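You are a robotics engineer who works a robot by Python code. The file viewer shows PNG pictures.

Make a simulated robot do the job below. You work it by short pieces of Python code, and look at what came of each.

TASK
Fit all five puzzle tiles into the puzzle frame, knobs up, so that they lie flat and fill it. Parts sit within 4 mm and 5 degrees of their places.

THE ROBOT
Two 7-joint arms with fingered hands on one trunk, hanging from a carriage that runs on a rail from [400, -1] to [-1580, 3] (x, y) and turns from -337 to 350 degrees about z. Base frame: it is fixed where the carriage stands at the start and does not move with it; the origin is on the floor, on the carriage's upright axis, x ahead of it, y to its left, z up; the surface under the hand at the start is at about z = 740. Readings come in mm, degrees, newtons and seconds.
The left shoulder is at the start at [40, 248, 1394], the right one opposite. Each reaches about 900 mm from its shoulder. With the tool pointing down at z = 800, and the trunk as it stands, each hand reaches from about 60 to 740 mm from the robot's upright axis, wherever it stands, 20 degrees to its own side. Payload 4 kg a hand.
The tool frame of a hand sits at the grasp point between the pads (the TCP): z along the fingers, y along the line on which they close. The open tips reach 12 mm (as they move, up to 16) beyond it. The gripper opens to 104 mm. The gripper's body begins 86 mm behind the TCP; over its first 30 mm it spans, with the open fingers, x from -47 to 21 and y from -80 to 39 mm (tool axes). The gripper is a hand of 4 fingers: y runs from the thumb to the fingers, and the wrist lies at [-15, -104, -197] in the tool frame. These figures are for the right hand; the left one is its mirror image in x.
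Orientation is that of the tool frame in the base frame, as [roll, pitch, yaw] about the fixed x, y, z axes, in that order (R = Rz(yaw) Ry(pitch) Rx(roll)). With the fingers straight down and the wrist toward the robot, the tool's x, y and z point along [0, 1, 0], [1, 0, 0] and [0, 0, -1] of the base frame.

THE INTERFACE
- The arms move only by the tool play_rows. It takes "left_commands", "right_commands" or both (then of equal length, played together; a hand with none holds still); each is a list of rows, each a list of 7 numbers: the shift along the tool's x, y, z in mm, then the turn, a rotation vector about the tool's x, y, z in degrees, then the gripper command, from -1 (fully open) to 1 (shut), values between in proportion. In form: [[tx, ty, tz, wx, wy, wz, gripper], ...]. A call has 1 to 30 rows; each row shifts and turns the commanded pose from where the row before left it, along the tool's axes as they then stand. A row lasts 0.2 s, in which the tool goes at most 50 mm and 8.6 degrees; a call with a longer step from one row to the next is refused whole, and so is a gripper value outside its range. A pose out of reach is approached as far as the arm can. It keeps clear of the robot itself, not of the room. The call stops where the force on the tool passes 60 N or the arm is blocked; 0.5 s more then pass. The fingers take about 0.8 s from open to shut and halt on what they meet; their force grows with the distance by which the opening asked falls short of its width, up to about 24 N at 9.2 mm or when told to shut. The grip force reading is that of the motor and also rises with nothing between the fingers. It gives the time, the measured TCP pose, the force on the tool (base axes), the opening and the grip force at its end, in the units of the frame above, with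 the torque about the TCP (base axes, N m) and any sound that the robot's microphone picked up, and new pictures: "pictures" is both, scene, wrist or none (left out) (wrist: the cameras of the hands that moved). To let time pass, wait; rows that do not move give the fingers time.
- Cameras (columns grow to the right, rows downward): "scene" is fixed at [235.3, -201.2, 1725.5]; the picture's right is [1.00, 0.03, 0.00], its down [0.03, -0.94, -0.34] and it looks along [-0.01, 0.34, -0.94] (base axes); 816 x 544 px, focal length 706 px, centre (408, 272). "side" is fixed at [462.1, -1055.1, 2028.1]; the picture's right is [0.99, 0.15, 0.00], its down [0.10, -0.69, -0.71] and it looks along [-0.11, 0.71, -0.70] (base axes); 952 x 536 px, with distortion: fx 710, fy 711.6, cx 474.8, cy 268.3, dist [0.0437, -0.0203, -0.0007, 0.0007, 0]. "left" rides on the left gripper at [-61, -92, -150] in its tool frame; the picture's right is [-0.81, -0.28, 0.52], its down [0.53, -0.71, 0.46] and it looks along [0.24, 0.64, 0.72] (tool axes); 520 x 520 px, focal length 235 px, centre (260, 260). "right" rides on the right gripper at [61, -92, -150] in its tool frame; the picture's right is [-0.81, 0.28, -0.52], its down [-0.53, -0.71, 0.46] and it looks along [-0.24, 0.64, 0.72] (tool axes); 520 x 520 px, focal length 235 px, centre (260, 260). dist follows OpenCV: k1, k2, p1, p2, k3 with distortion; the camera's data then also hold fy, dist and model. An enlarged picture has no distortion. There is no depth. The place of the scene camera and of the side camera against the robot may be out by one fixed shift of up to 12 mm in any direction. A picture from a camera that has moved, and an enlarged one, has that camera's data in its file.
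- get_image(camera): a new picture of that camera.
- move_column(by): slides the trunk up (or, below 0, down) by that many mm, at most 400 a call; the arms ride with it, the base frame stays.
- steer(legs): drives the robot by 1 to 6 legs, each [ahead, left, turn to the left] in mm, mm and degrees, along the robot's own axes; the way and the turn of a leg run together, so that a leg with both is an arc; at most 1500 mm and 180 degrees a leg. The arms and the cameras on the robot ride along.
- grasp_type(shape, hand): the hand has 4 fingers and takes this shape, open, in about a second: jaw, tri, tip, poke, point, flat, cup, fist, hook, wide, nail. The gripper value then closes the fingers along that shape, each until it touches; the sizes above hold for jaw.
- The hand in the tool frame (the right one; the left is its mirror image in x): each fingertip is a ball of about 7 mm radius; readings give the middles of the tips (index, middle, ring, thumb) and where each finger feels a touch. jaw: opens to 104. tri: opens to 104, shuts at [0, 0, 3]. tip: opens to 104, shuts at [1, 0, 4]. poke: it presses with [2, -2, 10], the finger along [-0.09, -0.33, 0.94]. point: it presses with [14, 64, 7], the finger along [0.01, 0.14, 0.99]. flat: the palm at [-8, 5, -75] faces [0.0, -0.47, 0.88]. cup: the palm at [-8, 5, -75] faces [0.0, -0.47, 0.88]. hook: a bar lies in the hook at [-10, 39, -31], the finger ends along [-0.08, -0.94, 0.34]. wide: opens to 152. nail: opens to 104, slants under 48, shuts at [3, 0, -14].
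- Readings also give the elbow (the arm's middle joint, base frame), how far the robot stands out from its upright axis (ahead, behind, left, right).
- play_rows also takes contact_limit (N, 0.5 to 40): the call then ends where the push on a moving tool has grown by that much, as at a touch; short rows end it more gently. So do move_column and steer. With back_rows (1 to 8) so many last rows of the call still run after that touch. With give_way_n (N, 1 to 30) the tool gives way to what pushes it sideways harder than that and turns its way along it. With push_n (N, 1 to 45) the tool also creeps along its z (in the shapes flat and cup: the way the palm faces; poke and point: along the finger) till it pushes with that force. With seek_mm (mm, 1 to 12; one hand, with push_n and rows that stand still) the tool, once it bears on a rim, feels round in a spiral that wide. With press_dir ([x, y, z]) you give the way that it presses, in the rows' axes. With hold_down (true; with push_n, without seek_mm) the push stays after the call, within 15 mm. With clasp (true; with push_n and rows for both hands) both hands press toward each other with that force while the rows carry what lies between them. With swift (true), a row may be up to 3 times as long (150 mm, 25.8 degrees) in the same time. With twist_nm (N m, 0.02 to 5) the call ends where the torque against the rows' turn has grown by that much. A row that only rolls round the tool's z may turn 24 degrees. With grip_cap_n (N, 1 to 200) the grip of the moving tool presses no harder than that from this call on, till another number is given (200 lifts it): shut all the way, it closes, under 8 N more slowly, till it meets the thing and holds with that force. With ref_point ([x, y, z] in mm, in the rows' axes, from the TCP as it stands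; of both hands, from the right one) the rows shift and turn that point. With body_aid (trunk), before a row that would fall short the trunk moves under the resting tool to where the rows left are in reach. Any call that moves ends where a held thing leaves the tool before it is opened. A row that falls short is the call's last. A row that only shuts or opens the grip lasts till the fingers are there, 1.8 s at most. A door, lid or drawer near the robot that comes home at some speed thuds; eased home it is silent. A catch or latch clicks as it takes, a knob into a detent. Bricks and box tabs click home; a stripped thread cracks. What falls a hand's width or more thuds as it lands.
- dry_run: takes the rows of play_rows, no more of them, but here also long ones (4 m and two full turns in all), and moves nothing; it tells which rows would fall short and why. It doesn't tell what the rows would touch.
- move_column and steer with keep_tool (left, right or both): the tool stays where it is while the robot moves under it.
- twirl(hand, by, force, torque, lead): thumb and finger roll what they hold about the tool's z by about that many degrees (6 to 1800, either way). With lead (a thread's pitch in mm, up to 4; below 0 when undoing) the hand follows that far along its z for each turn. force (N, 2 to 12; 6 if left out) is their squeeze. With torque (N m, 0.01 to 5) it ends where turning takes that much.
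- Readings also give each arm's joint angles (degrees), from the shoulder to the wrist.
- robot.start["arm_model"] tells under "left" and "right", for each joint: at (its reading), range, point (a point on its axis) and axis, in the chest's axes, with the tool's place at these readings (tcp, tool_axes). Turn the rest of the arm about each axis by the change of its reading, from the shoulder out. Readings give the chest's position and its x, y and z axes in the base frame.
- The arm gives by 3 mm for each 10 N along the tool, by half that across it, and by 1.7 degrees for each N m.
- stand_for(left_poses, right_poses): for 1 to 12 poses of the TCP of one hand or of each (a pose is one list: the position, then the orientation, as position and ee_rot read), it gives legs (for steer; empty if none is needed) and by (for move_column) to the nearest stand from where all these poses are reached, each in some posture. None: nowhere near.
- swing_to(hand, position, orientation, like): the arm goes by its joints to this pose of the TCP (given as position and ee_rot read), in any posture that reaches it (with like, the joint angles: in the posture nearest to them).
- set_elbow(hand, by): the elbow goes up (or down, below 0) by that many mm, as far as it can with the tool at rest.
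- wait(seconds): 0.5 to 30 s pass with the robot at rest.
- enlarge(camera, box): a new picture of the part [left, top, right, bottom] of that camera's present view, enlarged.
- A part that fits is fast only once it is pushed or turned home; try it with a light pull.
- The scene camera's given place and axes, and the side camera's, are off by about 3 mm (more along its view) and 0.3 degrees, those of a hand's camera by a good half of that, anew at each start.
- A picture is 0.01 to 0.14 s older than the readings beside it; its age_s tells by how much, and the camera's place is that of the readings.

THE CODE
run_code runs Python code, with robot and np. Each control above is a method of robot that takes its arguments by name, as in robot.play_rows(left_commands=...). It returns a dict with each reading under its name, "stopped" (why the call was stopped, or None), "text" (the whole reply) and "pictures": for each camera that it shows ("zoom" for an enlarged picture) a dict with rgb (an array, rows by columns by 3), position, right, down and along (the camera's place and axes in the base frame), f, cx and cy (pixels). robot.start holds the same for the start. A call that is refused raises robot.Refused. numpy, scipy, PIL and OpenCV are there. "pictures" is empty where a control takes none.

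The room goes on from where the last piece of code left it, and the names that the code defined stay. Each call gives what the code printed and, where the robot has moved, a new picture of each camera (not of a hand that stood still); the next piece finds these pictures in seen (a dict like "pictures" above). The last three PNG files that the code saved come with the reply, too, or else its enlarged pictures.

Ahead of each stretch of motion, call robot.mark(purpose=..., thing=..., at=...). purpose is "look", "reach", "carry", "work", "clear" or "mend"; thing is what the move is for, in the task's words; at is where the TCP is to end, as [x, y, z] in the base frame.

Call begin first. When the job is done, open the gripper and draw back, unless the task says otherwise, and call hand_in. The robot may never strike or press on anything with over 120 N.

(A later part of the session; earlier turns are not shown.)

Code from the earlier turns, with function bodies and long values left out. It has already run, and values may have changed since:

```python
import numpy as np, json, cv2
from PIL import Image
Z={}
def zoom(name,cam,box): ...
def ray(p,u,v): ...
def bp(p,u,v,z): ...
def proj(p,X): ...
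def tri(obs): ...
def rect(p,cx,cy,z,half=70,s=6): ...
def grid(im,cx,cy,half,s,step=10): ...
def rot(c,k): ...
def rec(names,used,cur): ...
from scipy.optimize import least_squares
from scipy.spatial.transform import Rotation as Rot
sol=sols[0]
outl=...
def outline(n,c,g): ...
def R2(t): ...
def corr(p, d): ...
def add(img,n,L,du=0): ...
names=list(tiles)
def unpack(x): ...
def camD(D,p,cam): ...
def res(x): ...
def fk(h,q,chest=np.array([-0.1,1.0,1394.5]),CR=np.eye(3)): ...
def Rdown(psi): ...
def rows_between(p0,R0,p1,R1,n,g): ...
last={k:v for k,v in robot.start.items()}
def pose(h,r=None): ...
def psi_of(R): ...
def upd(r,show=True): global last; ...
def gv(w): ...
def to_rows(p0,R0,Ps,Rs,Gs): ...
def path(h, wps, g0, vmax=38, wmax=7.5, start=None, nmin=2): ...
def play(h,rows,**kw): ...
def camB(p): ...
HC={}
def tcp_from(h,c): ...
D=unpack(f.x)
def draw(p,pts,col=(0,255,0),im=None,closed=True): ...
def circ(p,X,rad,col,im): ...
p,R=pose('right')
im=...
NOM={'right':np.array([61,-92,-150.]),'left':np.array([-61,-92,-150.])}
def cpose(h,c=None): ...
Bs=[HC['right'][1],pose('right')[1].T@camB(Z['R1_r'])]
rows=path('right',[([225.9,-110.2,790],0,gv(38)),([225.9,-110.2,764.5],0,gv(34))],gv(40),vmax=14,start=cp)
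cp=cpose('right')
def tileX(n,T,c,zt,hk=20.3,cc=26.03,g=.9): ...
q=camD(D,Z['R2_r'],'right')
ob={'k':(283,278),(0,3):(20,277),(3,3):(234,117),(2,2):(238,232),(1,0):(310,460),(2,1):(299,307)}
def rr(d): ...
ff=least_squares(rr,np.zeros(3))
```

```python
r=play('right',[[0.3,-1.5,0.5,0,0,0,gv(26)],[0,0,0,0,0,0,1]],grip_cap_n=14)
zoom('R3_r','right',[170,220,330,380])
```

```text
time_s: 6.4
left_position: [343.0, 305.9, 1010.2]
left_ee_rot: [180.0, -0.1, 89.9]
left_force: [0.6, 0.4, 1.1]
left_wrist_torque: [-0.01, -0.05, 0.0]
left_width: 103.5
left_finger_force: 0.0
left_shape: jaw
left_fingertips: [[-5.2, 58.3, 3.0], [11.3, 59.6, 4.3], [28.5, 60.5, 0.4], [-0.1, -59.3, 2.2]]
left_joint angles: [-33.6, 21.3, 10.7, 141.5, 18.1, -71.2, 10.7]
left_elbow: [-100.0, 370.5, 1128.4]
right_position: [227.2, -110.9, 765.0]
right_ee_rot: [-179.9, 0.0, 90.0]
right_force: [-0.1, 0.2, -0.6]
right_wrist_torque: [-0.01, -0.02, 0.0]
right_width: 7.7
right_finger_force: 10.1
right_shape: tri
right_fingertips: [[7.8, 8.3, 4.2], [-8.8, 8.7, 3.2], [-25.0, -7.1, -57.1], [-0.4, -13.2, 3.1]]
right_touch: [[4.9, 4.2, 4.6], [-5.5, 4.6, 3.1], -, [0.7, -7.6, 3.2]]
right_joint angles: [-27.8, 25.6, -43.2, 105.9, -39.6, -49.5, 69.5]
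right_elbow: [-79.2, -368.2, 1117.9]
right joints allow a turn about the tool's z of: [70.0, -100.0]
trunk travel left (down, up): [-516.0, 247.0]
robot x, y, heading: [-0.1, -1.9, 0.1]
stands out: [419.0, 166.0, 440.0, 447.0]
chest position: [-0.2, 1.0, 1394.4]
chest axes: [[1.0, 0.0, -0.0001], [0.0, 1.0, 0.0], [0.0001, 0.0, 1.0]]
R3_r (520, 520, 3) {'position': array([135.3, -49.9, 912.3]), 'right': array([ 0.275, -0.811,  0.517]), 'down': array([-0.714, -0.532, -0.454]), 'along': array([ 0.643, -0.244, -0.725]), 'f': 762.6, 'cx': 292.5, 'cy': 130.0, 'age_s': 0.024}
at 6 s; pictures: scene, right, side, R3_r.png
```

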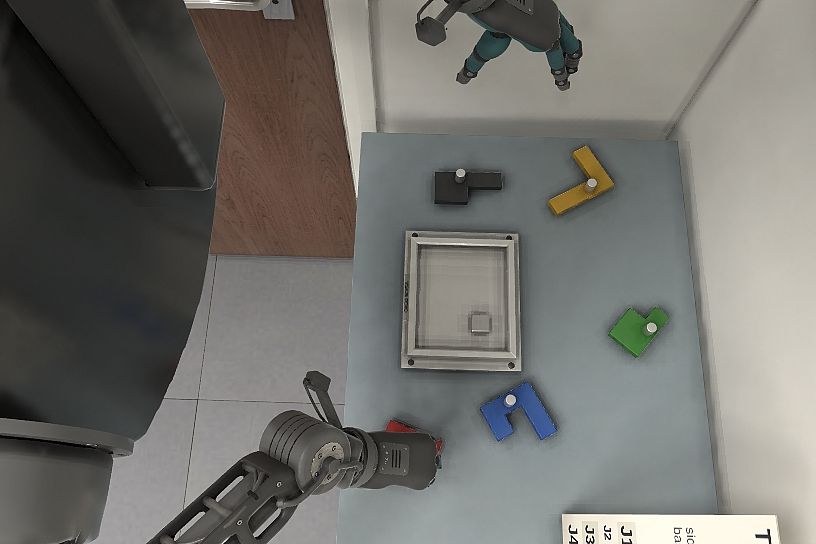

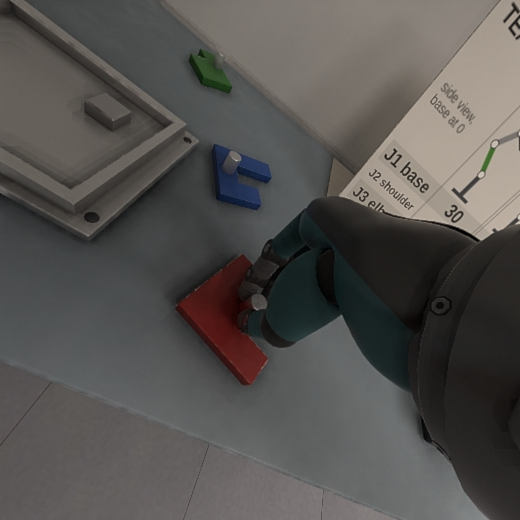

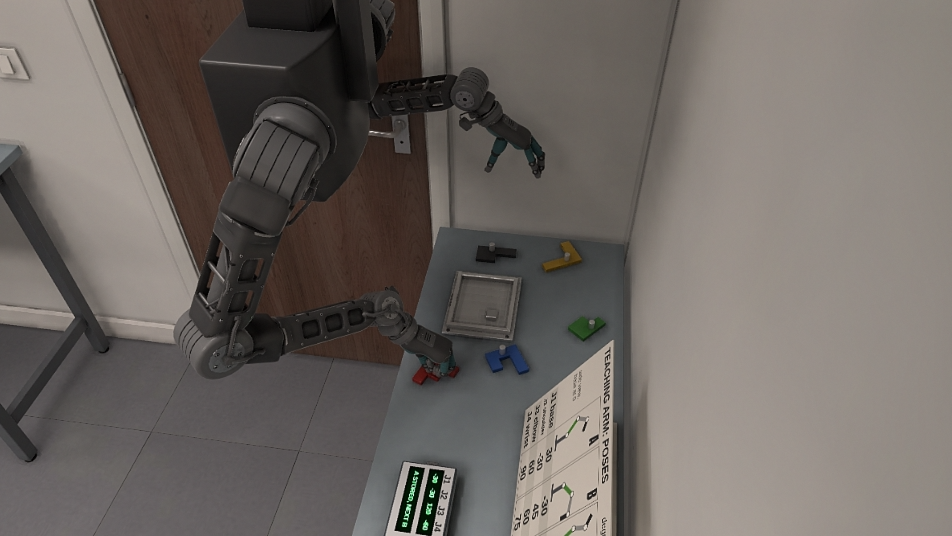

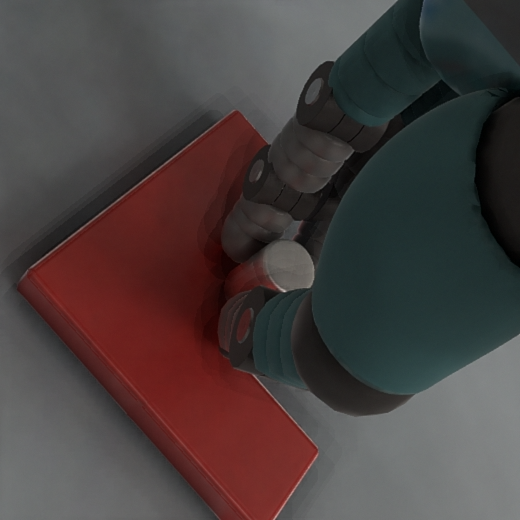

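```python
CMD={'right':[np.array([227.3,-111.2,764.1]),0.0,1.0],'left':[np.array([343.3,306.0,1010.0]),-0.1,-1.0]}
def plan(h,wps,**kw):
    p,ps,g=CMD[h]
    rows=path(h,wps,g,start=(p,Rdown(ps)),**kw)
    return rows
def go(h,wps,pk={},**kw):
    rows=plan(h,wps,**pk)
    r=robot.play_rows(**{h+'_commands':rows},**kw); upd(r,False)
    CMD[h]=[np.array(wps[-1][0],float),wps[-1][1],wps[-1][2]]
    brief(h,r); return r
def brief(h,r):
    print('stopped:',r['stopped'],'| t',r.get('time_s'))
    for k in r:
        if k.startswith(h) or k=='stands out' or 'sound' in k or 'heard' in k: print(' ',k,r[k])
    extra=[l for l in r['text'].split('\n') if not l.startswith(('left','right','time_s','trunk','robot x','stands','chest'))]
    if extra: print(extra)
def target(n,F=None,c=26.0):
    F=D['F'] if F is None else F
    k,(i,j),_=sol[n]
    return np.r_[F[:2]+R2(F[2])@np.array([(i-2)*c,(j-2.5)*c]),F[2]+90*k]
print({n:target(n) for n in names})
wps=[([228,-109.5,790],0,1),([262,-30,812],8,1),([322,88,803],20,1),([328.1,102.3,791],21.3,1)]
print(robot.dry_run(right_commands=plan('right',wps,vmax=28))['text'])
robot.mark(purpose='carry',thing='red puzzle tile',at=[328,102,773])
r=go('right',wps,dict(vmax=28))
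zoom('R4','right',[120,190,340,410]);zoom('R4w','right',[0,130,400,520]);zoom('sc4','scene',[394,255,544,380])
```

```text
{'black': array([327.226, 155.107, 179.837]), 'yellow': array([326.93 ,  51.108,  -0.163]), 'green': array([249.004,  77.329, 269.837]), 'blue': array([249.226, 155.329,  89.837]), 'red': array([327.078, 103.107,  -0.163])}
every row is in reach
right fingertips at the last pose, as now bent (base frame): [[333.0, 113.0, 787.0], [339.0, 97.0, 788.0], [331.0, 76.0, 848.0], [316.0, 97.0, 788.0]]
stopped: None | t 9.1
  right_position [330.0, 103.6, 792.0]
  right_ee_rot [180.0, 0.0, 111.2]
  right_force [-1.2, 0.7, -0.9]
  right_wrist_torque [-0.04, 0.01, -0.01]
  right_width 5.9
  right_finger_force 14.4
  right_shape tri
  right_fingertips [[9.1, 8.2, 4.5], [-9.0, 8.0, 4.0], [-24.3, -3.8, -66.8], [0.3, -12.0, 2.2]]
  right_touch [[6.5, 5.1, 4.0], [-5.3, 3.8, 4.9], None, [1.2, -6.9, 2.6]]
  right_joint angles [-2.6, 1.6, -55.3, 84.8, -26.4, -52.9, 44.4]
  right_elbow [44.3, -230.7, 1071.3]
  right joints allow a turn about the tool's z of [20.0, -150.0]
  stands out [419.0, 166.0, 440.0, 319.0]
R4 (520, 520, 3) {'position': array([221.3, 127.4, 940.6]), 'right': array([ 0.549, -0.656,  0.518]), 'down': array([-0.472, -0.755, -0.455]), 'along': array([ 0.689,  0.005, -0.724]), 'f': 554.6, 'cx': 330.9, 'cy': 165.5, 'age_s': 0.016}
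R4w (520, 520, 3) {'position': array([221.3, 127.4, 940.6]), 'right': array([ 0.549, -0.656,  0.518]), 'down': array([-0.472, -0.755, -0.455]), 'along': array([ 0.689,  0.005, -0.724]), 'f': 305.0, 'cx': 338.0, 'cy': 182.0, 'age_s': 0.016}
sc4 (544, 816, 3) {'position': array([ 235.3, -201.2, 1725.5]), 'right': array([1.  , 0.03, 0.  ]), 'down': array([ 0.028, -0.94 , -0.34 ]), 'along': array([-0.01 ,  0.34 , -0.941]), 'f': 3070.3, 'cx': 142.5, 'cy': 74.0, 'age_s': 0.052}
at 9 s; pictures: scene, right, side, R4.png, R4w.png, sc4.png
```

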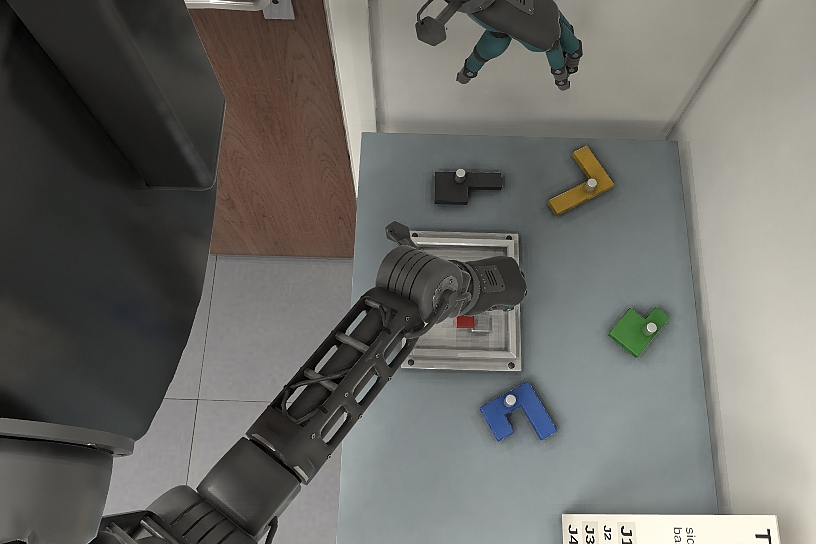

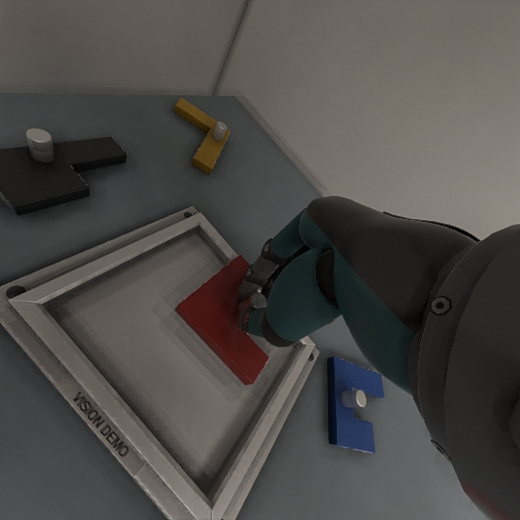

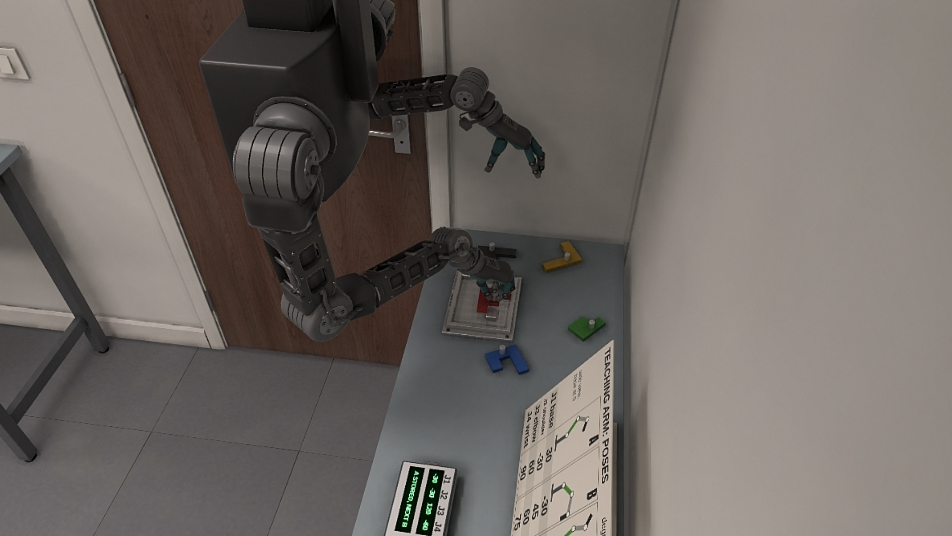

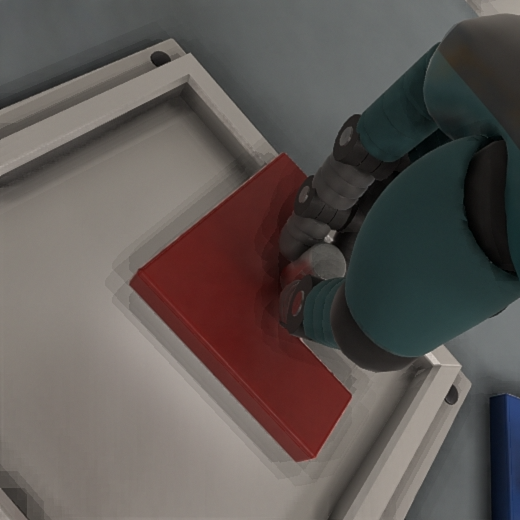

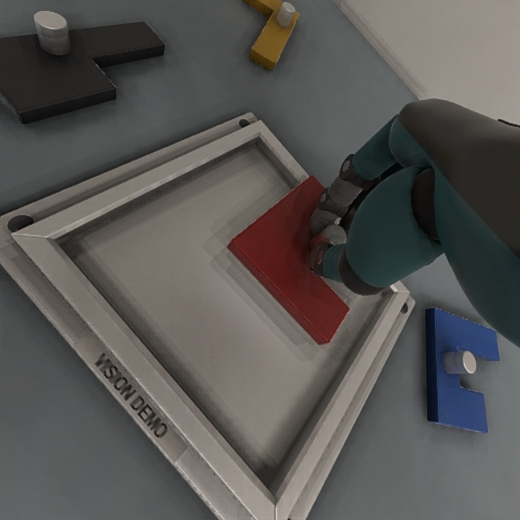

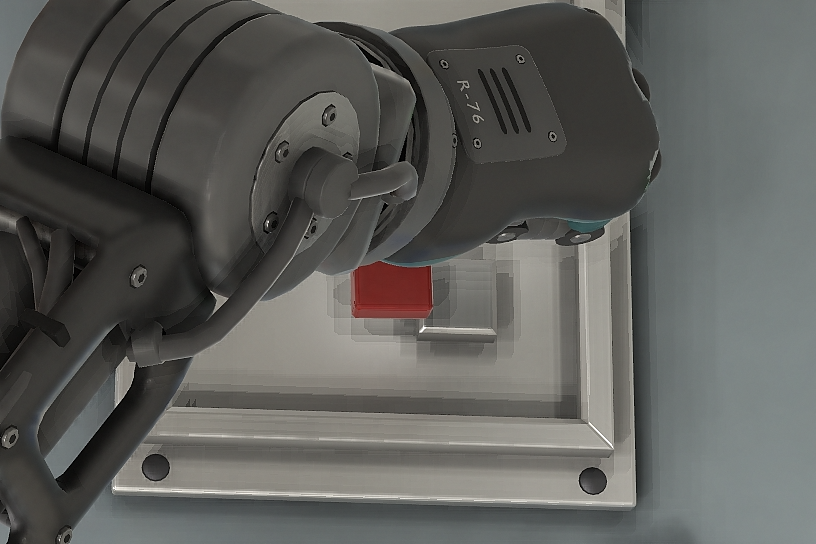

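```python
TH=11.6
def frameX(k,sx,sy):
    w=D['ow'] if k=='o' else D['sw']
    return np.array([*(D['F'][:2]+R2(D['F'][2])@(w*[sx,sy])),D['zo'] if k=='o' else D['zs']])
def heldX(n,P,c,bottom=False):
    # P: x,y,ztop,theta,tilt about x,tilt about y
    if c=='k': loc=np.array([0,0,D['hk']])
    else: loc=np.array([*outline(n,D['c'],D['g'])[outl[n].index(c)],-TH if bottom else 0])
    R=Rot.from_rotvec(np.radians([P[4],P[5],0])).as_matrix()@Rot.from_euler('z',P[3],degrees=True).as_matrix()
    return P[:3]+R@loc
def camof_(img): 
    return {'R':'right','L':'left','S':'side'}.get(img[0],'scene')
def fit_hold(n,P0,fo,to,zs=1.0,ts=1.5):
    def cam(img,d):
        c=camof_(img); q=camD(D,Z[img],c)
        return corr(q,d) if c in('left','right') else q
    def rr(x):
        r=[]
        for img,X,uv in fo: r+=list((proj(cam(img,x[6:]),X)-uv)/1.0)
        for img,c,b,uv in to: r+=list((proj(cam(img,x[6:]),heldX(n,x[:6],c,b))-uv)/1.5)
        r+=list(x[6:]/[.9,.9,.9,.12,.12,.12]); r+=[(x[2]-P0[2])/zs,x[4]/ts,x[5]/ts]
        return np.array(r)
    ff=least_squares(rr,np.r_[P0,np.zeros(6)],loss='soft_l1',f_scale=1.5)
    s=np.sqrt(np.diag(np.linalg.inv(ff.jac.T@ff.jac)))
    print('tile',ff.x[:6],'+-',s[:6]); print('cam',ff.x[6:]); print('res',ff.fun[:-9].round(1))
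    t=target(n); print('to go: dx,dy,dth',t[0]-ff.x[0],t[1]-ff.x[1],(t[2]-ff.x[3]+180)%360-180)
    return ff.x,cam
def overlay(n,x,cam,imgs,fn='ov.png',sc=1.6):
    out=[]
    for img in imgs:
        q=cam(img,x[6:]); q=dict(q); q['rgb']=cv2.resize(q['rgb'],None,fx=sc,fy=sc,interpolation=cv2.INTER_CUBIC)
        for k in('f','cx','cy'): q[k]=q[k]*sc
        im=draw(q,[heldX(n,x[:6],c) for c in outl[n]],(0,255,255))
        im=draw(q,[heldX(n,x[:6],c,True) for c in outl[n]],(255,255,0),im)
        im=draw(q,[frameX('o',*s) for s in[(1,1),(1,-1),(-1,-1),(-1,1)]],(0,255,0),im)
        out.append(im)
    H=max(i.shape[0] for i in out)
    Image.fromarray(np.hstack([np.pad(i,((0,H-i.shape[0]),(0,0),(0,0))) for i in out])).save(fn)
fo=[('R4',frameX('o',1,1),(189,53)),('R4',frameX('s',1,1),(160,59)),('R4',frameX('o',1,-1),(461,365)),('R4',frameX('s',1,-1),(451,394)),
('R4w',frameX('o',-1,1),(13,233)),('R4w',frameX('s',-1,1),(21,222)),('R4w',tileX('blue',D['T']['blue'],'k',D['zt']),(467,362)),('R4w',tileX('black',D['T']['black'],'k',D['zt']),(50,19)),
('sc4',frameX('o',1,-1),(614,449)),('sc4',frameX('s',1,-1),(593,481)),('sc4',frameX('s',-1,-1),(156,467))]
to=[('R4',(0,3),0,(137,272)),('R4',(3,3),0,(285,153)),('R4',(1,0),0,(353,396)),('R4',(0,0),0,(314,458)),('R4',(0,3),1,(129,282)),('R4',(0,0),1,(298,461)),('sc4',(0,0),0,(354,306)),('sc4',(1,0),0,(433,309))]
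x,cam=fit_hold('red',[327,103,776.5,0,0,0],fo,to)
overlay('red',x,cam,['R4','sc4'])
```

```text
tile [329.789 104.875 776.423   1.345  -2.48    1.197] +- [0.34  0.285 0.608 0.412 1.    0.925]
cam [-0.087 -0.681 -0.672  0.053 -0.004 -0.008]
res [ 1.  -0.4  0.6  0.  -0.2  0.4 -1.4 -1.  -1.4  0.3 -0.2  0.8  1.9 -0.7  0.7  0.4 -0.6 -0.5 -0.1 -0.2 -0.5  0.2  0.4 -1.   0.5 -0.6  0.7 -0.9 -0.1 -0.2 -0.5
  1.3 -1.3  0.9  1.   1.1 -0.8 -0.4]
to go: dx,dy,dth -2.7108840708148705 -1.7671600267150467 -1.5077311738205026
at 9 s; pictures: none, as the robot has not moved
```

View /workdir/runs/start0/ov.png

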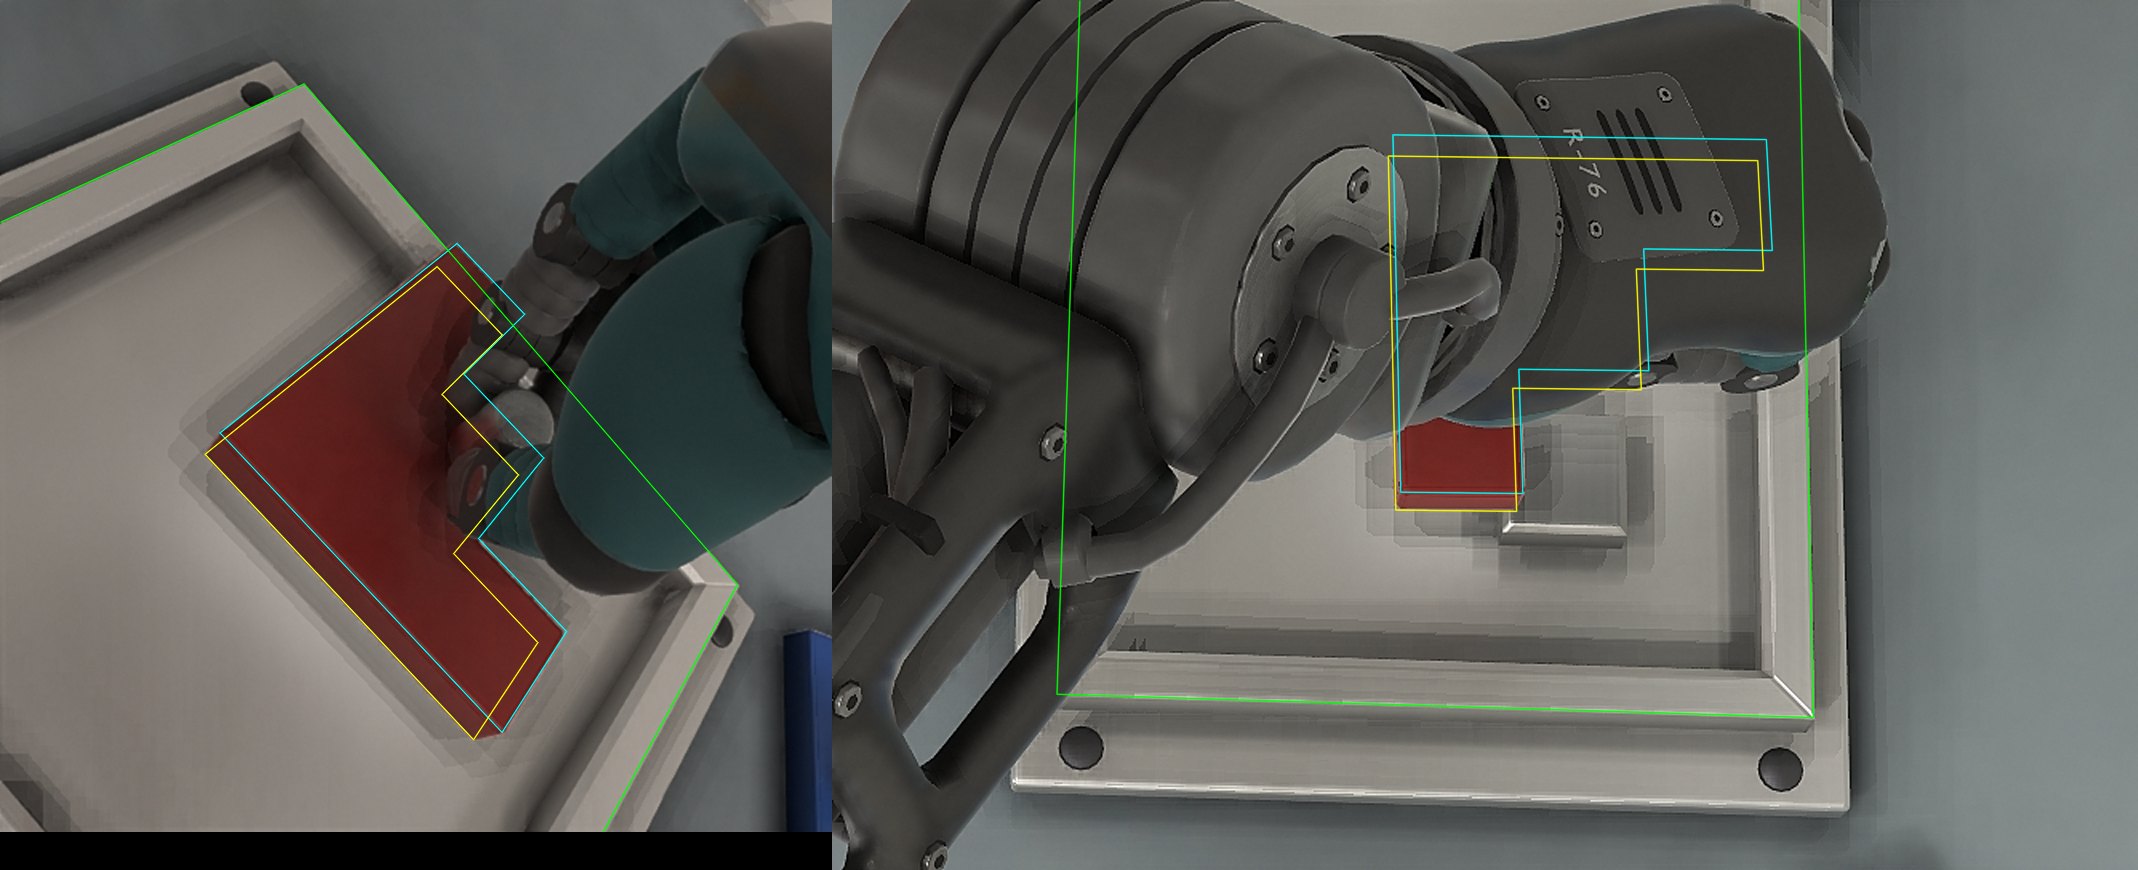

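```python
zoom('R4_r','right',[170,220,330,380])
a=Z['R3_r']['rgb'];b=Z['R4_r']['rgb']
def redness(im): im=im.astype(float); return (im[...,0]-im[...,1])/(im.sum(-1)+20)
m=np.stack([np.clip(redness(a)*900,0,255),np.clip(redness(b)*900,0,255),np.clip(redness(b)*900,0,255)],-1).astype(np.uint8)
Image.fromarray(np.hstack([a,b,m])).save('cmp.png')
```

```text
R4_r (520, 520, 3) {'position': array([221.3, 127.4, 940.6]), 'right': array([ 0.549, -0.656,  0.518]), 'down': array([-0.472, -0.755, -0.455]), 'along': array([ 0.689,  0.005, -0.724]), 'f': 762.6, 'cx': 292.5, 'cy': 130.0, 'age_s': 0.016}
at 9 s; pictures: R4_r.png, cmp.png
```

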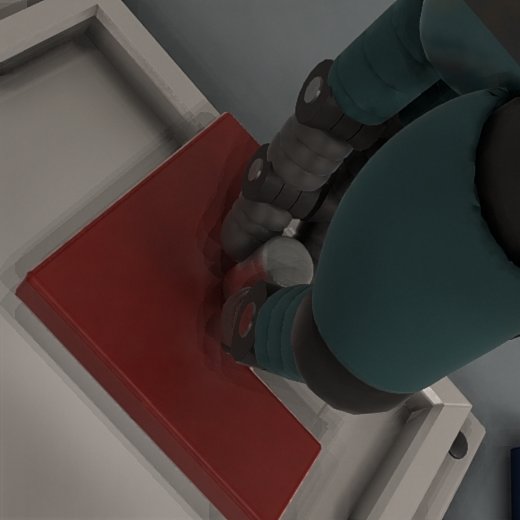

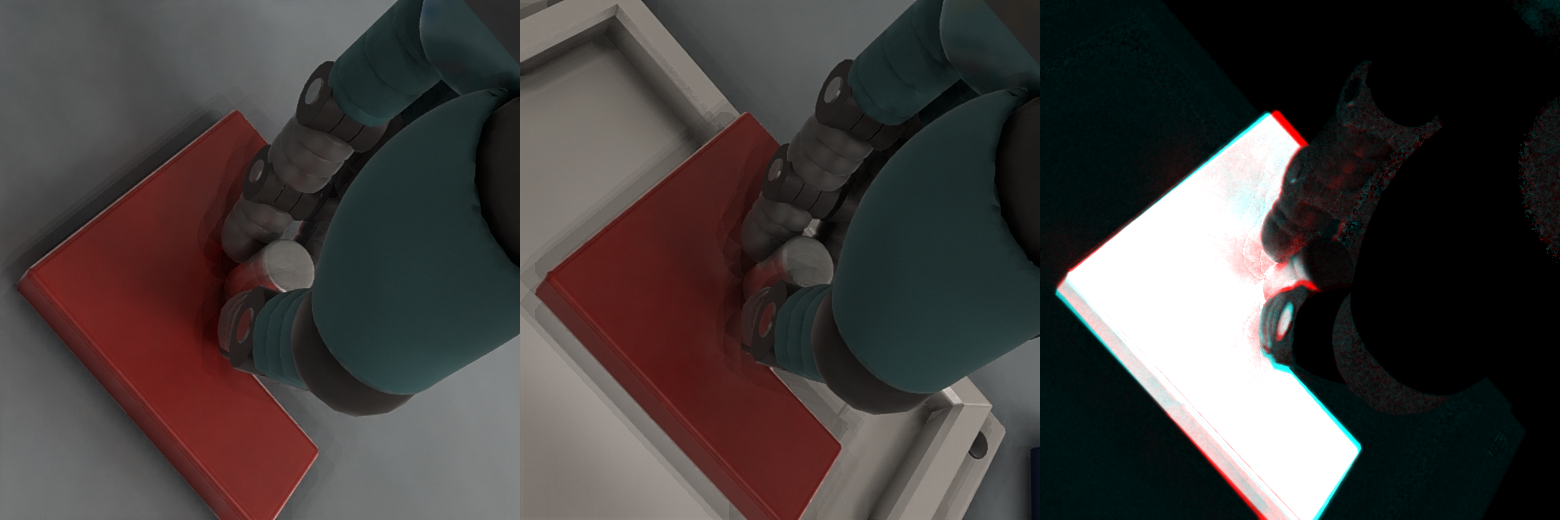

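```python
CR={h:Rdown(CMD[h][1]) for h in CMD}
def plan(h,wps,**kw):
    return path(h,wps,CMD[h][2],start=(CMD[h][0],CR[h]),**kw)
def go(h,wps,pk={},**kw):
    rows=plan(h,wps,**pk)
    r=robot.play_rows(**{h+'_commands':rows},**kw); upd(r,False)
    CMD[h]=[np.array(wps[-1][0],float),wps[-1][1],wps[-1][2]]; CR[h]=Rdown(wps[-1][1])
    brief(h,r); return r
def nudge(h,dp,rv=(0,0,0),n=2,below=15,g=None,**kw):
    # shift and turn (base axes) about the point 'below' mm under the TCP
    p,ps,g0=CMD[h]; R=CR[h]; g=g0 if g is None else g
    piv=p-np.array([0,0,below]); Ps=[];Rs=[];Gs=[]
    for i in range(1,n+1):
        a=i/n; Q=Rot.from_rotvec(np.radians(rv)*a).as_matrix()
        Ps.append(piv+Q@(p-piv)+a*np.array(dp,float)); Rs.append(Q@R); Gs.append(g0+(g-g0)*a)
    r=robot.play_rows(**{h+'_commands':to_rows(p,R,Ps,Rs,Gs)},**kw); upd(r,False)
    CMD[h]=[Ps[-1],psi_of(Rs[-1]),g]; CR[h]=Rs[-1]; brief(h,r); print('cmd',CMD[h]); return r
r=nudge('right',[-1.0,-0.6,-4.5],[2.2,-1.0,-1.4],n=2)
zoom('R5','right',[120,190,340,410]);zoom('R5w','right',[0,130,400,520]);zoom('sc5','scene',[420,290,530,376])
```

```text
stopped: None | t 9.8
  right_position [327.9, 101.2, 788.7]
  right_ee_rot [178.2, -1.8, 109.8]
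  right_force [-0.2, -0.3, -1.0]
  right_wrist_torque [0.0, -0.04, -0.02]
  right_width 5.9
  right_finger_force 13.7
  right_shape tri
  right_fingertips [[9.1, 8.2, 4.5], [-9.0, 8.0, 4.0], [-24.3, -3.8, -66.8], [0.3, -12.0, 2.2]]
  right_touch [[6.3, 5.3, 4.7], [-4.7, 3.9, 5.3], None, [1.6, -6.5, 3.5]]
  right_joint angles [-3.9, 2.3, -54.7, 84.8, -28.3, -49.8, 47.4]
  right_elbow [34.7, -235.0, 1068.5]
  right joints allow a turn about the tool's z of [20.0, -160.0]
  stands out [419.0, 166.0, 440.0, 320.0]
cmd [array([326.831, 101.127, 786.487]), np.float64(19.874304342038847), 1]
R5 (520, 520, 3) {'position': array([217.1, 122.5, 935. ]), 'right': array([ 0.523, -0.69 ,  0.5  ]), 'down': array([-0.483, -0.723, -0.493]), 'along': array([ 0.702,  0.017, -0.712]), 'f': 554.6, 'cx': 330.9, 'cy': 165.5, 'age_s': 0.031}
R5w (520, 520, 3) {'position': array([217.1, 122.5, 935. ]), 'right': array([ 0.523, -0.69 ,  0.5  ]), 'down': array([-0.483, -0.723, -0.493]), 'along': array([ 0.702,  0.017, -0.712]), 'f': 305.0, 'cx': 338.0, 'cy': 182.0, 'age_s': 0.031}
sc5 (544, 816, 3) {'position': array([ 235.3, -201.2, 1725.5]), 'right': array([1.  , 0.03, 0.  ]), 'down': array([ 0.028, -0.94 , -0.34 ]), 'along': array([-0.01 ,  0.34 , -0.941]), 'f': 4462.6, 'cx': -15.8, 'cy': -113.9, 'age_s': 0.066}
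at 10 s; pictures: scene, right, side, R5.png, R5w.png, sc5.png
```

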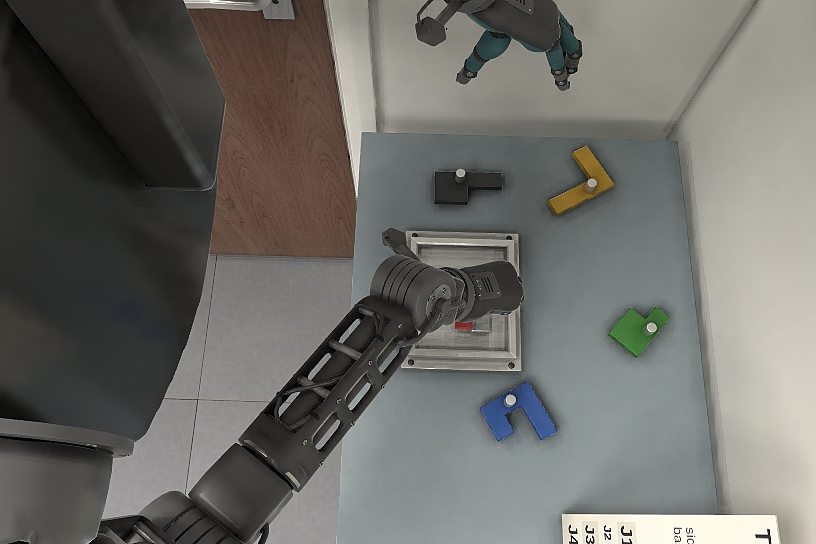

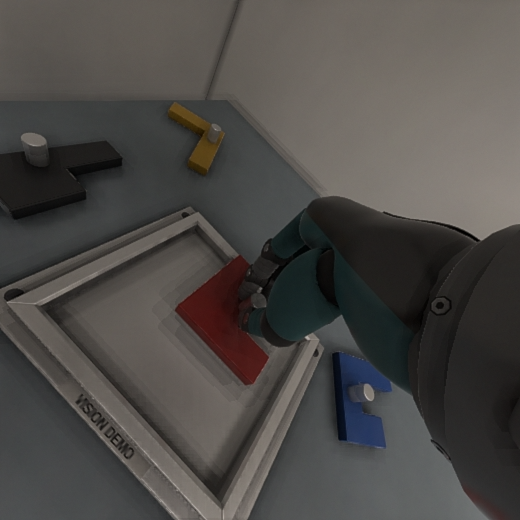

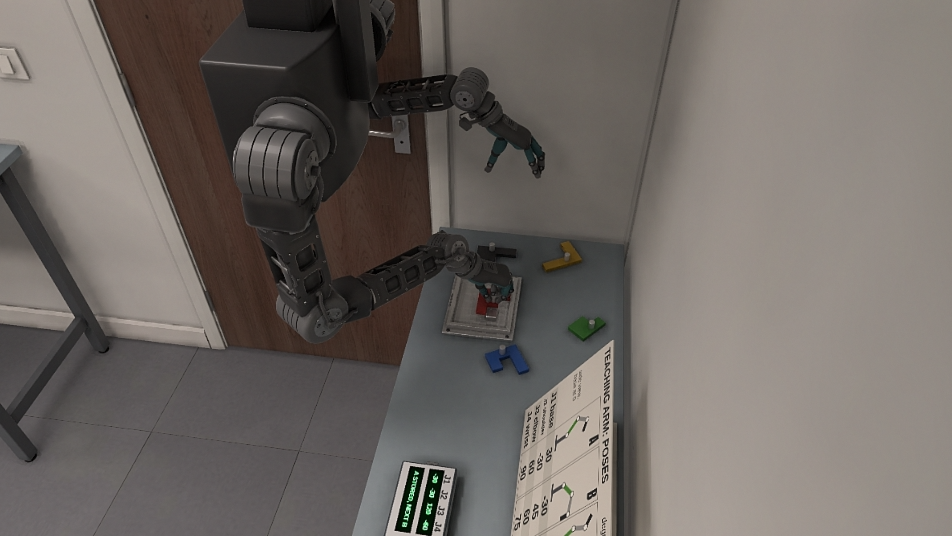

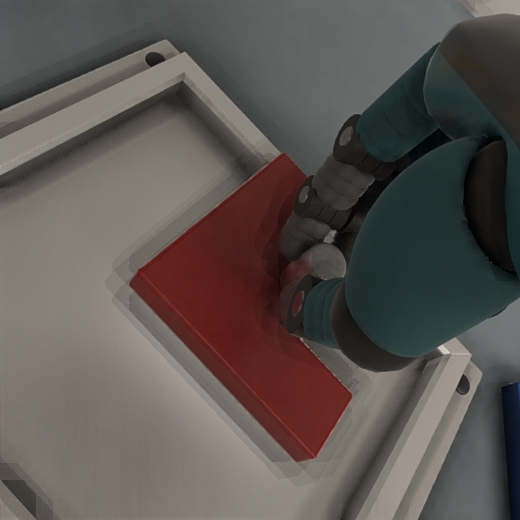

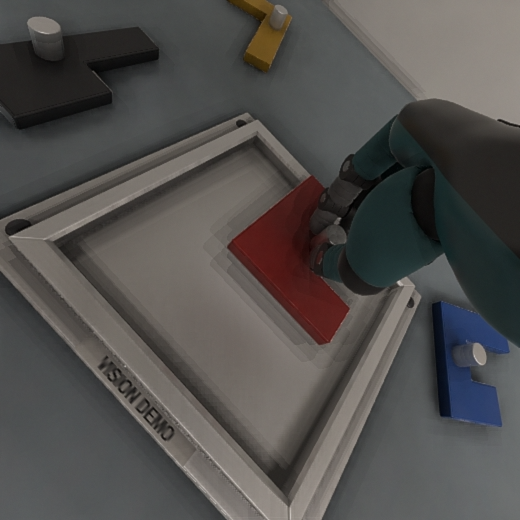

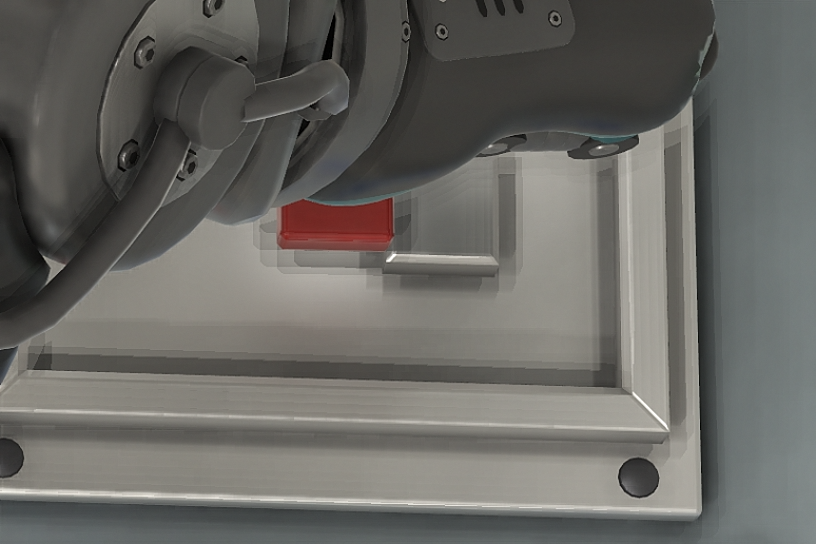

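```python
fo=[('R5',frameX('o',1,1),(185,53)),('R5',frameX('s',1,1),(155,60)),('R5',frameX('o',1,-1),(471,354)),('R5',frameX('s',1,-1),(462,384)),
('R5w',frameX('o',-1,1),(9,237)),('R5w',frameX('s',-1,1),(18,227)),('R5w',tileX('blue',D['T']['blue'],'k',D['zt']),(478,354)),('R5w',tileX('black',D['T']['black'],'k',D['zt']),(43,25)),
('sc5',frameX('o',1,-1),(668,430)),('sc5',frameX('s',1,-1),(639,477))]
to=[('R5',(0,3),0,(137,272)),('R5',(3,3),0,(285,153)),('R5',(1,0),0,(353,396)),('R5',(0,0),0,(314,458)),('R5',(0,3),1,(129,282)),('R5',(0,0),1,(298,461)),('sc5',(0,0),0,(280,234)),('sc5',(1,0),0,(394,237))]
x,cam=fit_hold('red',[327,103,772.2,0,0,0],fo,to)
```

```text
tile [328.614 103.8   772.076  -0.092  -0.422   0.138] +- [0.309 0.251 0.577 0.359 0.831 0.831]
cam [ 0.359 -0.911 -0.381  0.088  0.031 -0.07 ]
res [-0.5 -1.1  0.2  0.1  0.4  0.5 -0.7 -0.5 -0.1  0.3  0.1  0.7  1.2 -0.7  0.6 -0.   0.6  0.5 -0.2  0.4  0.2 -0.9  0.4 -0.4  0.9 -0.9 -0.1 -0.2 -0.5  1.5 -1.2
  0.9  1.3  0.  -1.   0.2]
to go: dx,dy,dth -1.5360913795588544 -0.6920834590830367 -0.07105230734697443
at 10 s; pictures: none, as the robot has not moved
```

```python
def moves(h,dps,g=None,**kw):
    p,ps,g0=CMD[h]; R=CR[h]; Ps=list(p+np.cumsum(np.array(dps,float),0))
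    Gs=[g0]*len(Ps) if g is None else g
    r=robot.play_rows(**{h+'_commands':to_rows(p,R,Ps,[R]*len(Ps),Gs)},**kw); upd(r,False)
    CMD[h]=[Ps[-1],ps,Gs[-1]]; brief(h,r); print('cmd',CMD[h]); return r
r=moves('right',[[-1.3,-0.6,-1],[0,0,-3],[0,0,-4],[0,0,-3.5],[0,0,-2],[0,0,-1.5]],contact_limit=4)
zoom('R6','right',[120,190,340,410]);zoom('sc6','scene',[420,290,530,376])
```

```text
stopped: None | t 11.3
  right_position [324.9, 100.2, 771.7]
  right_ee_rot [178.2, -1.8, 109.9]
  right_force [0.1, -0.2, 0.0]
  right_wrist_torque [-0.05, -0.03, 0.02]
  right_width 6.6
  right_finger_force 14.3
  right_shape tri
  right_fingertips [[7.6, 8.1, 3.8], [-9.1, 6.7, 4.3], [-24.3, -3.8, -66.8], [0.3, -12.0, 2.2]]
  right_touch [[4.6, 5.0, 3.4], [-5.0, 3.7, 6.6], None, [1.0, -7.1, 3.7]]
  right_joint angles [-3.9, 2.0, -54.5, 82.0, -29.6, -47.5, 48.9]
  right_elbow [37.2, -234.3, 1066.3]
  right joints allow a turn about the tool's z of [20.0, -160.0]
  stands out [419.0, 166.0, 440.0, 319.0]
cmd [array([325.531, 100.527, 771.487]), np.float64(19.874304342038847), 1]
R6 (520, 520, 3) {'position': array([214.6, 120. , 920.2]), 'right': array([ 0.525, -0.688,  0.501]), 'down': array([-0.48 , -0.725, -0.494]), 'along': array([ 0.703,  0.019, -0.711]), 'f': 554.6, 'cx': 330.9, 'cy': 165.5, 'age_s': 0.043}
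sc6 (544, 816, 3) {'position': array([ 235.3, -201.2, 1725.5]), 'right': array([1.  , 0.03, 0.  ]), 'down': array([ 0.028, -0.94 , -0.34 ]), 'along': array([-0.01 ,  0.34 , -0.941]), 'f': 4462.6, 'cx': -15.8, 'cy': -113.9, 'age_s': 0.045}
at 11 s; pictures: scene, right, side, R6.png, sc6.png
```

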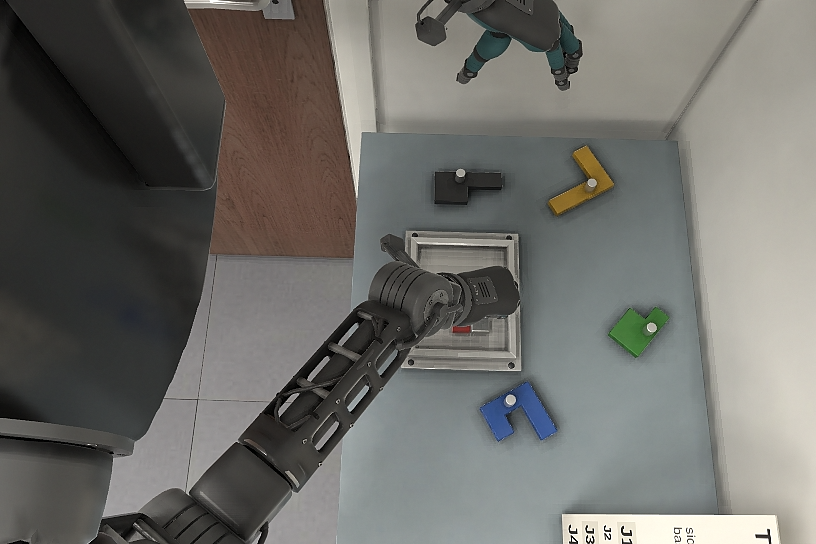

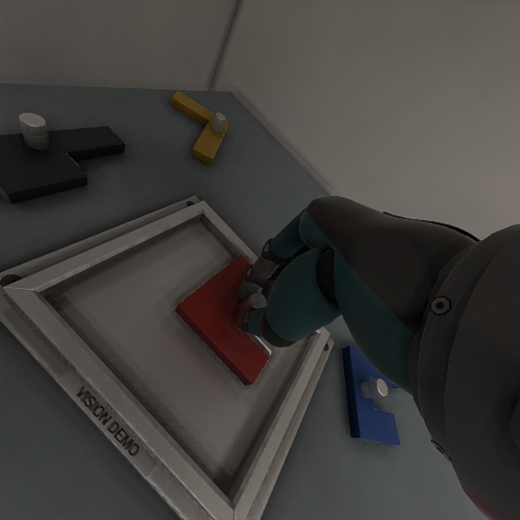

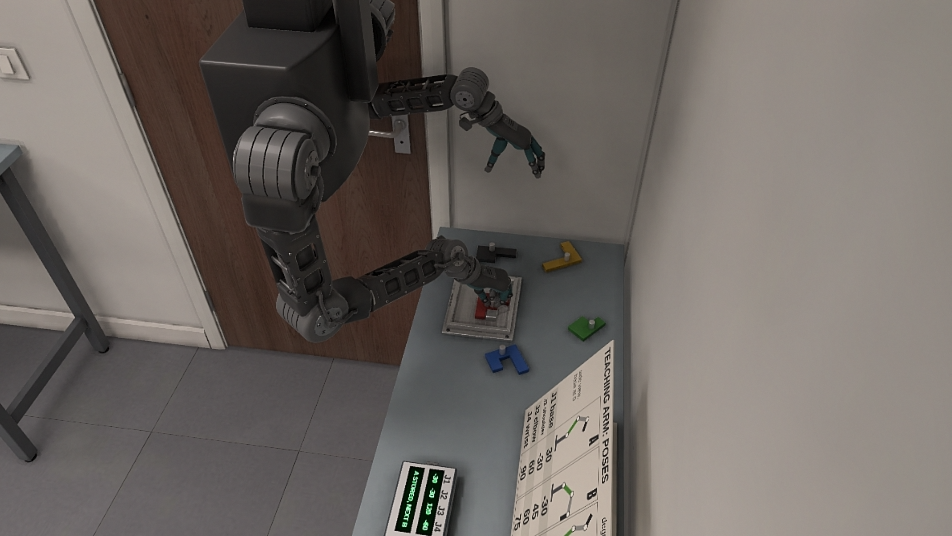

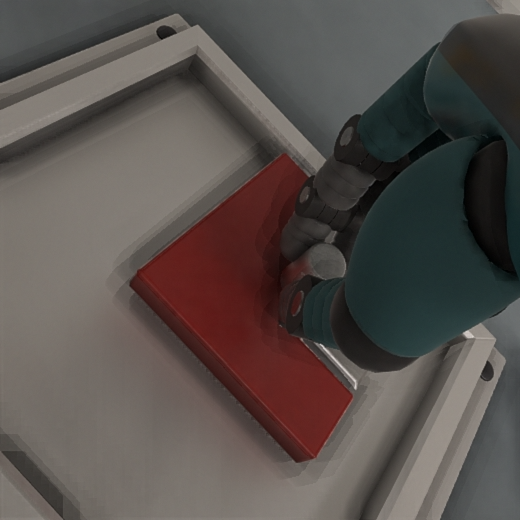

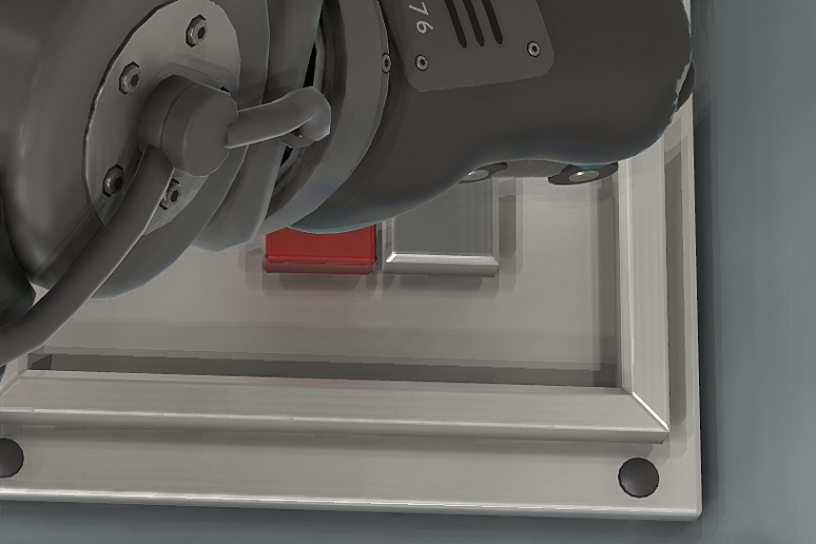

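```python
fo=[('R6',frameX('o',1,1),(198,26)),('R6',frameX('s',1,1),(166,33)),('R6',frameX('o',1,-1),(495,338)),('R6',frameX('s',1,-1),(487,371)),
('sc6',frameX('o',1,-1),(668,430)),('sc6',frameX('s',1,-1),(639,477))]
to=[('R6',(0,3),0,(137,272)),('R6',(3,3),0,(285,153)),('R6',(1,0),0,(353,396)),('R6',(0,0),0,(314,458)),('R6',(0,3),1,(129,282)),('R6',(0,0),1,(298,461)),('sc6',(0,0),0,(264,258)),('sc6',(1,0),0,(378,261)),('sc6',(0,0),1,(263,273)),('sc6',(1,0),1,(376,275))]
x,cam=fit_hold('red',[327,103,757,0,0,0],fo,to,zs=2)
q=camD(D,Z['sc6'],'scene')
for z in (746.3,745): print(z,bp(q,385,273,z),bp(q,498,276,z),bp(q,263,273,z),bp(q,376,275,z))
print(bp(q,615,387,755.5),bp(q,632,393,758.3))
```

```text
tile [326.345 102.326 757.118  -0.034  -0.562  -0.149] +- [0.324 0.237 0.675 0.359 0.809 0.775]
cam [-0.138 -1.346 -0.177  0.085 -0.002  0.054]
res [-0.4 -1.4  1.   0.7  1.   1.  -2.  -1.5  0.6  0.5 -0.2  0.4  0.1 -0.7  0.5 -0.3  0.9 -0.9 -0.2 -0.1 -0.5  1.6 -1.2  1.   2.6  0.2 -0.8  0.2  1.3 -0.5 -2.2
  0.1]
to go: dx,dy,dth 0.7329394235580935 0.7817576898340661 -0.1285284918490106
746.3 [315.111  64.545 746.3  ] [340.464  64.576 746.3  ] [287.727  63.761 746.3  ] [313.091  64.024 746.3  ]
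745 [315.218  64.893 745.   ] [340.605  64.924 745.   ] [287.798  64.108 745.   ] [313.195  64.371 745.   ]
[364.998  37.617 755.5  ] [368.327  35.698 758.3  ]
at 11 s; pictures: none, as the robot has not moved
```

```python
r=moves('right',[[0.9,0.6,-0.3],[0,0,-0.8],[0,0,-0.6]],contact_limit=3)
zoom('R6','right',[120,190,340,410]);zoom('sc6','scene',[420,290,530,376])
```

```text
stopped: stopped in row 3 (right hand): the force on the tool changed by as much as was asked; the commanded pose now lies on the row's line, as far along as the tool got | t 12.7
  right_position [325.2, 100.8, 773.0]
  right_ee_rot [178.4, -1.7, 109.9]
  right_force [-0.8, -0.6, -0.4]
  right_wrist_torque [-0.03, -0.05, -0.02]
  right_width 6.9
  right_finger_force 14.2
  right_shape tri
  right_fingertips [[7.6, 8.1, 3.8], [-9.1, 6.7, 4.3], [-24.3, -3.8, -66.8], [0.3, -12.3, 2.6]]
  right_touch [[5.3, 4.4, 3.0], [-5.1, 3.5, 6.0], None, [1.1, -7.7, 3.4]]
  right_joint angles [-3.8, 1.8, -54.5, 81.9, -29.5, -47.6, 48.7]
  right_elbow [35.5, -232.7, 1069.3]
  right joints allow a turn about the tool's z of [20.0, -150.0]
  stands out [419.0, 166.0, 440.0, 319.0]
["stopped in row 3 (right hand): the force on the tool changed by as much as was asked; the commanded pose now lies on the row's line, as far along as the tool got"]
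cmd [array([326.431, 101.127, 769.787]), np.float64(19.874304342038847), 1]
R6 (520, 520, 3) {'position': array([216.2, 121.2, 920.9]), 'right': array([ 0.526, -0.688,  0.5  ]), 'down': array([-0.481, -0.726, -0.492]), 'along': array([ 0.701,  0.018, -0.713]), 'f': 554.6, 'cx': 330.9, 'cy': 165.5, 'age_s': 0.015}
sc6 (544, 816, 3) {'position': array([ 235.3, -201.2, 1725.5]), 'right': array([1.  , 0.03, 0.  ]), 'down': array([ 0.028, -0.94 , -0.34 ]), 'along': array([-0.01 ,  0.34 , -0.941]), 'f': 4462.6, 'cx': -15.8, 'cy': -113.9, 'age_s': 0.051}
at 13 s; pictures: scene, side, R6.png, sc6.png
```

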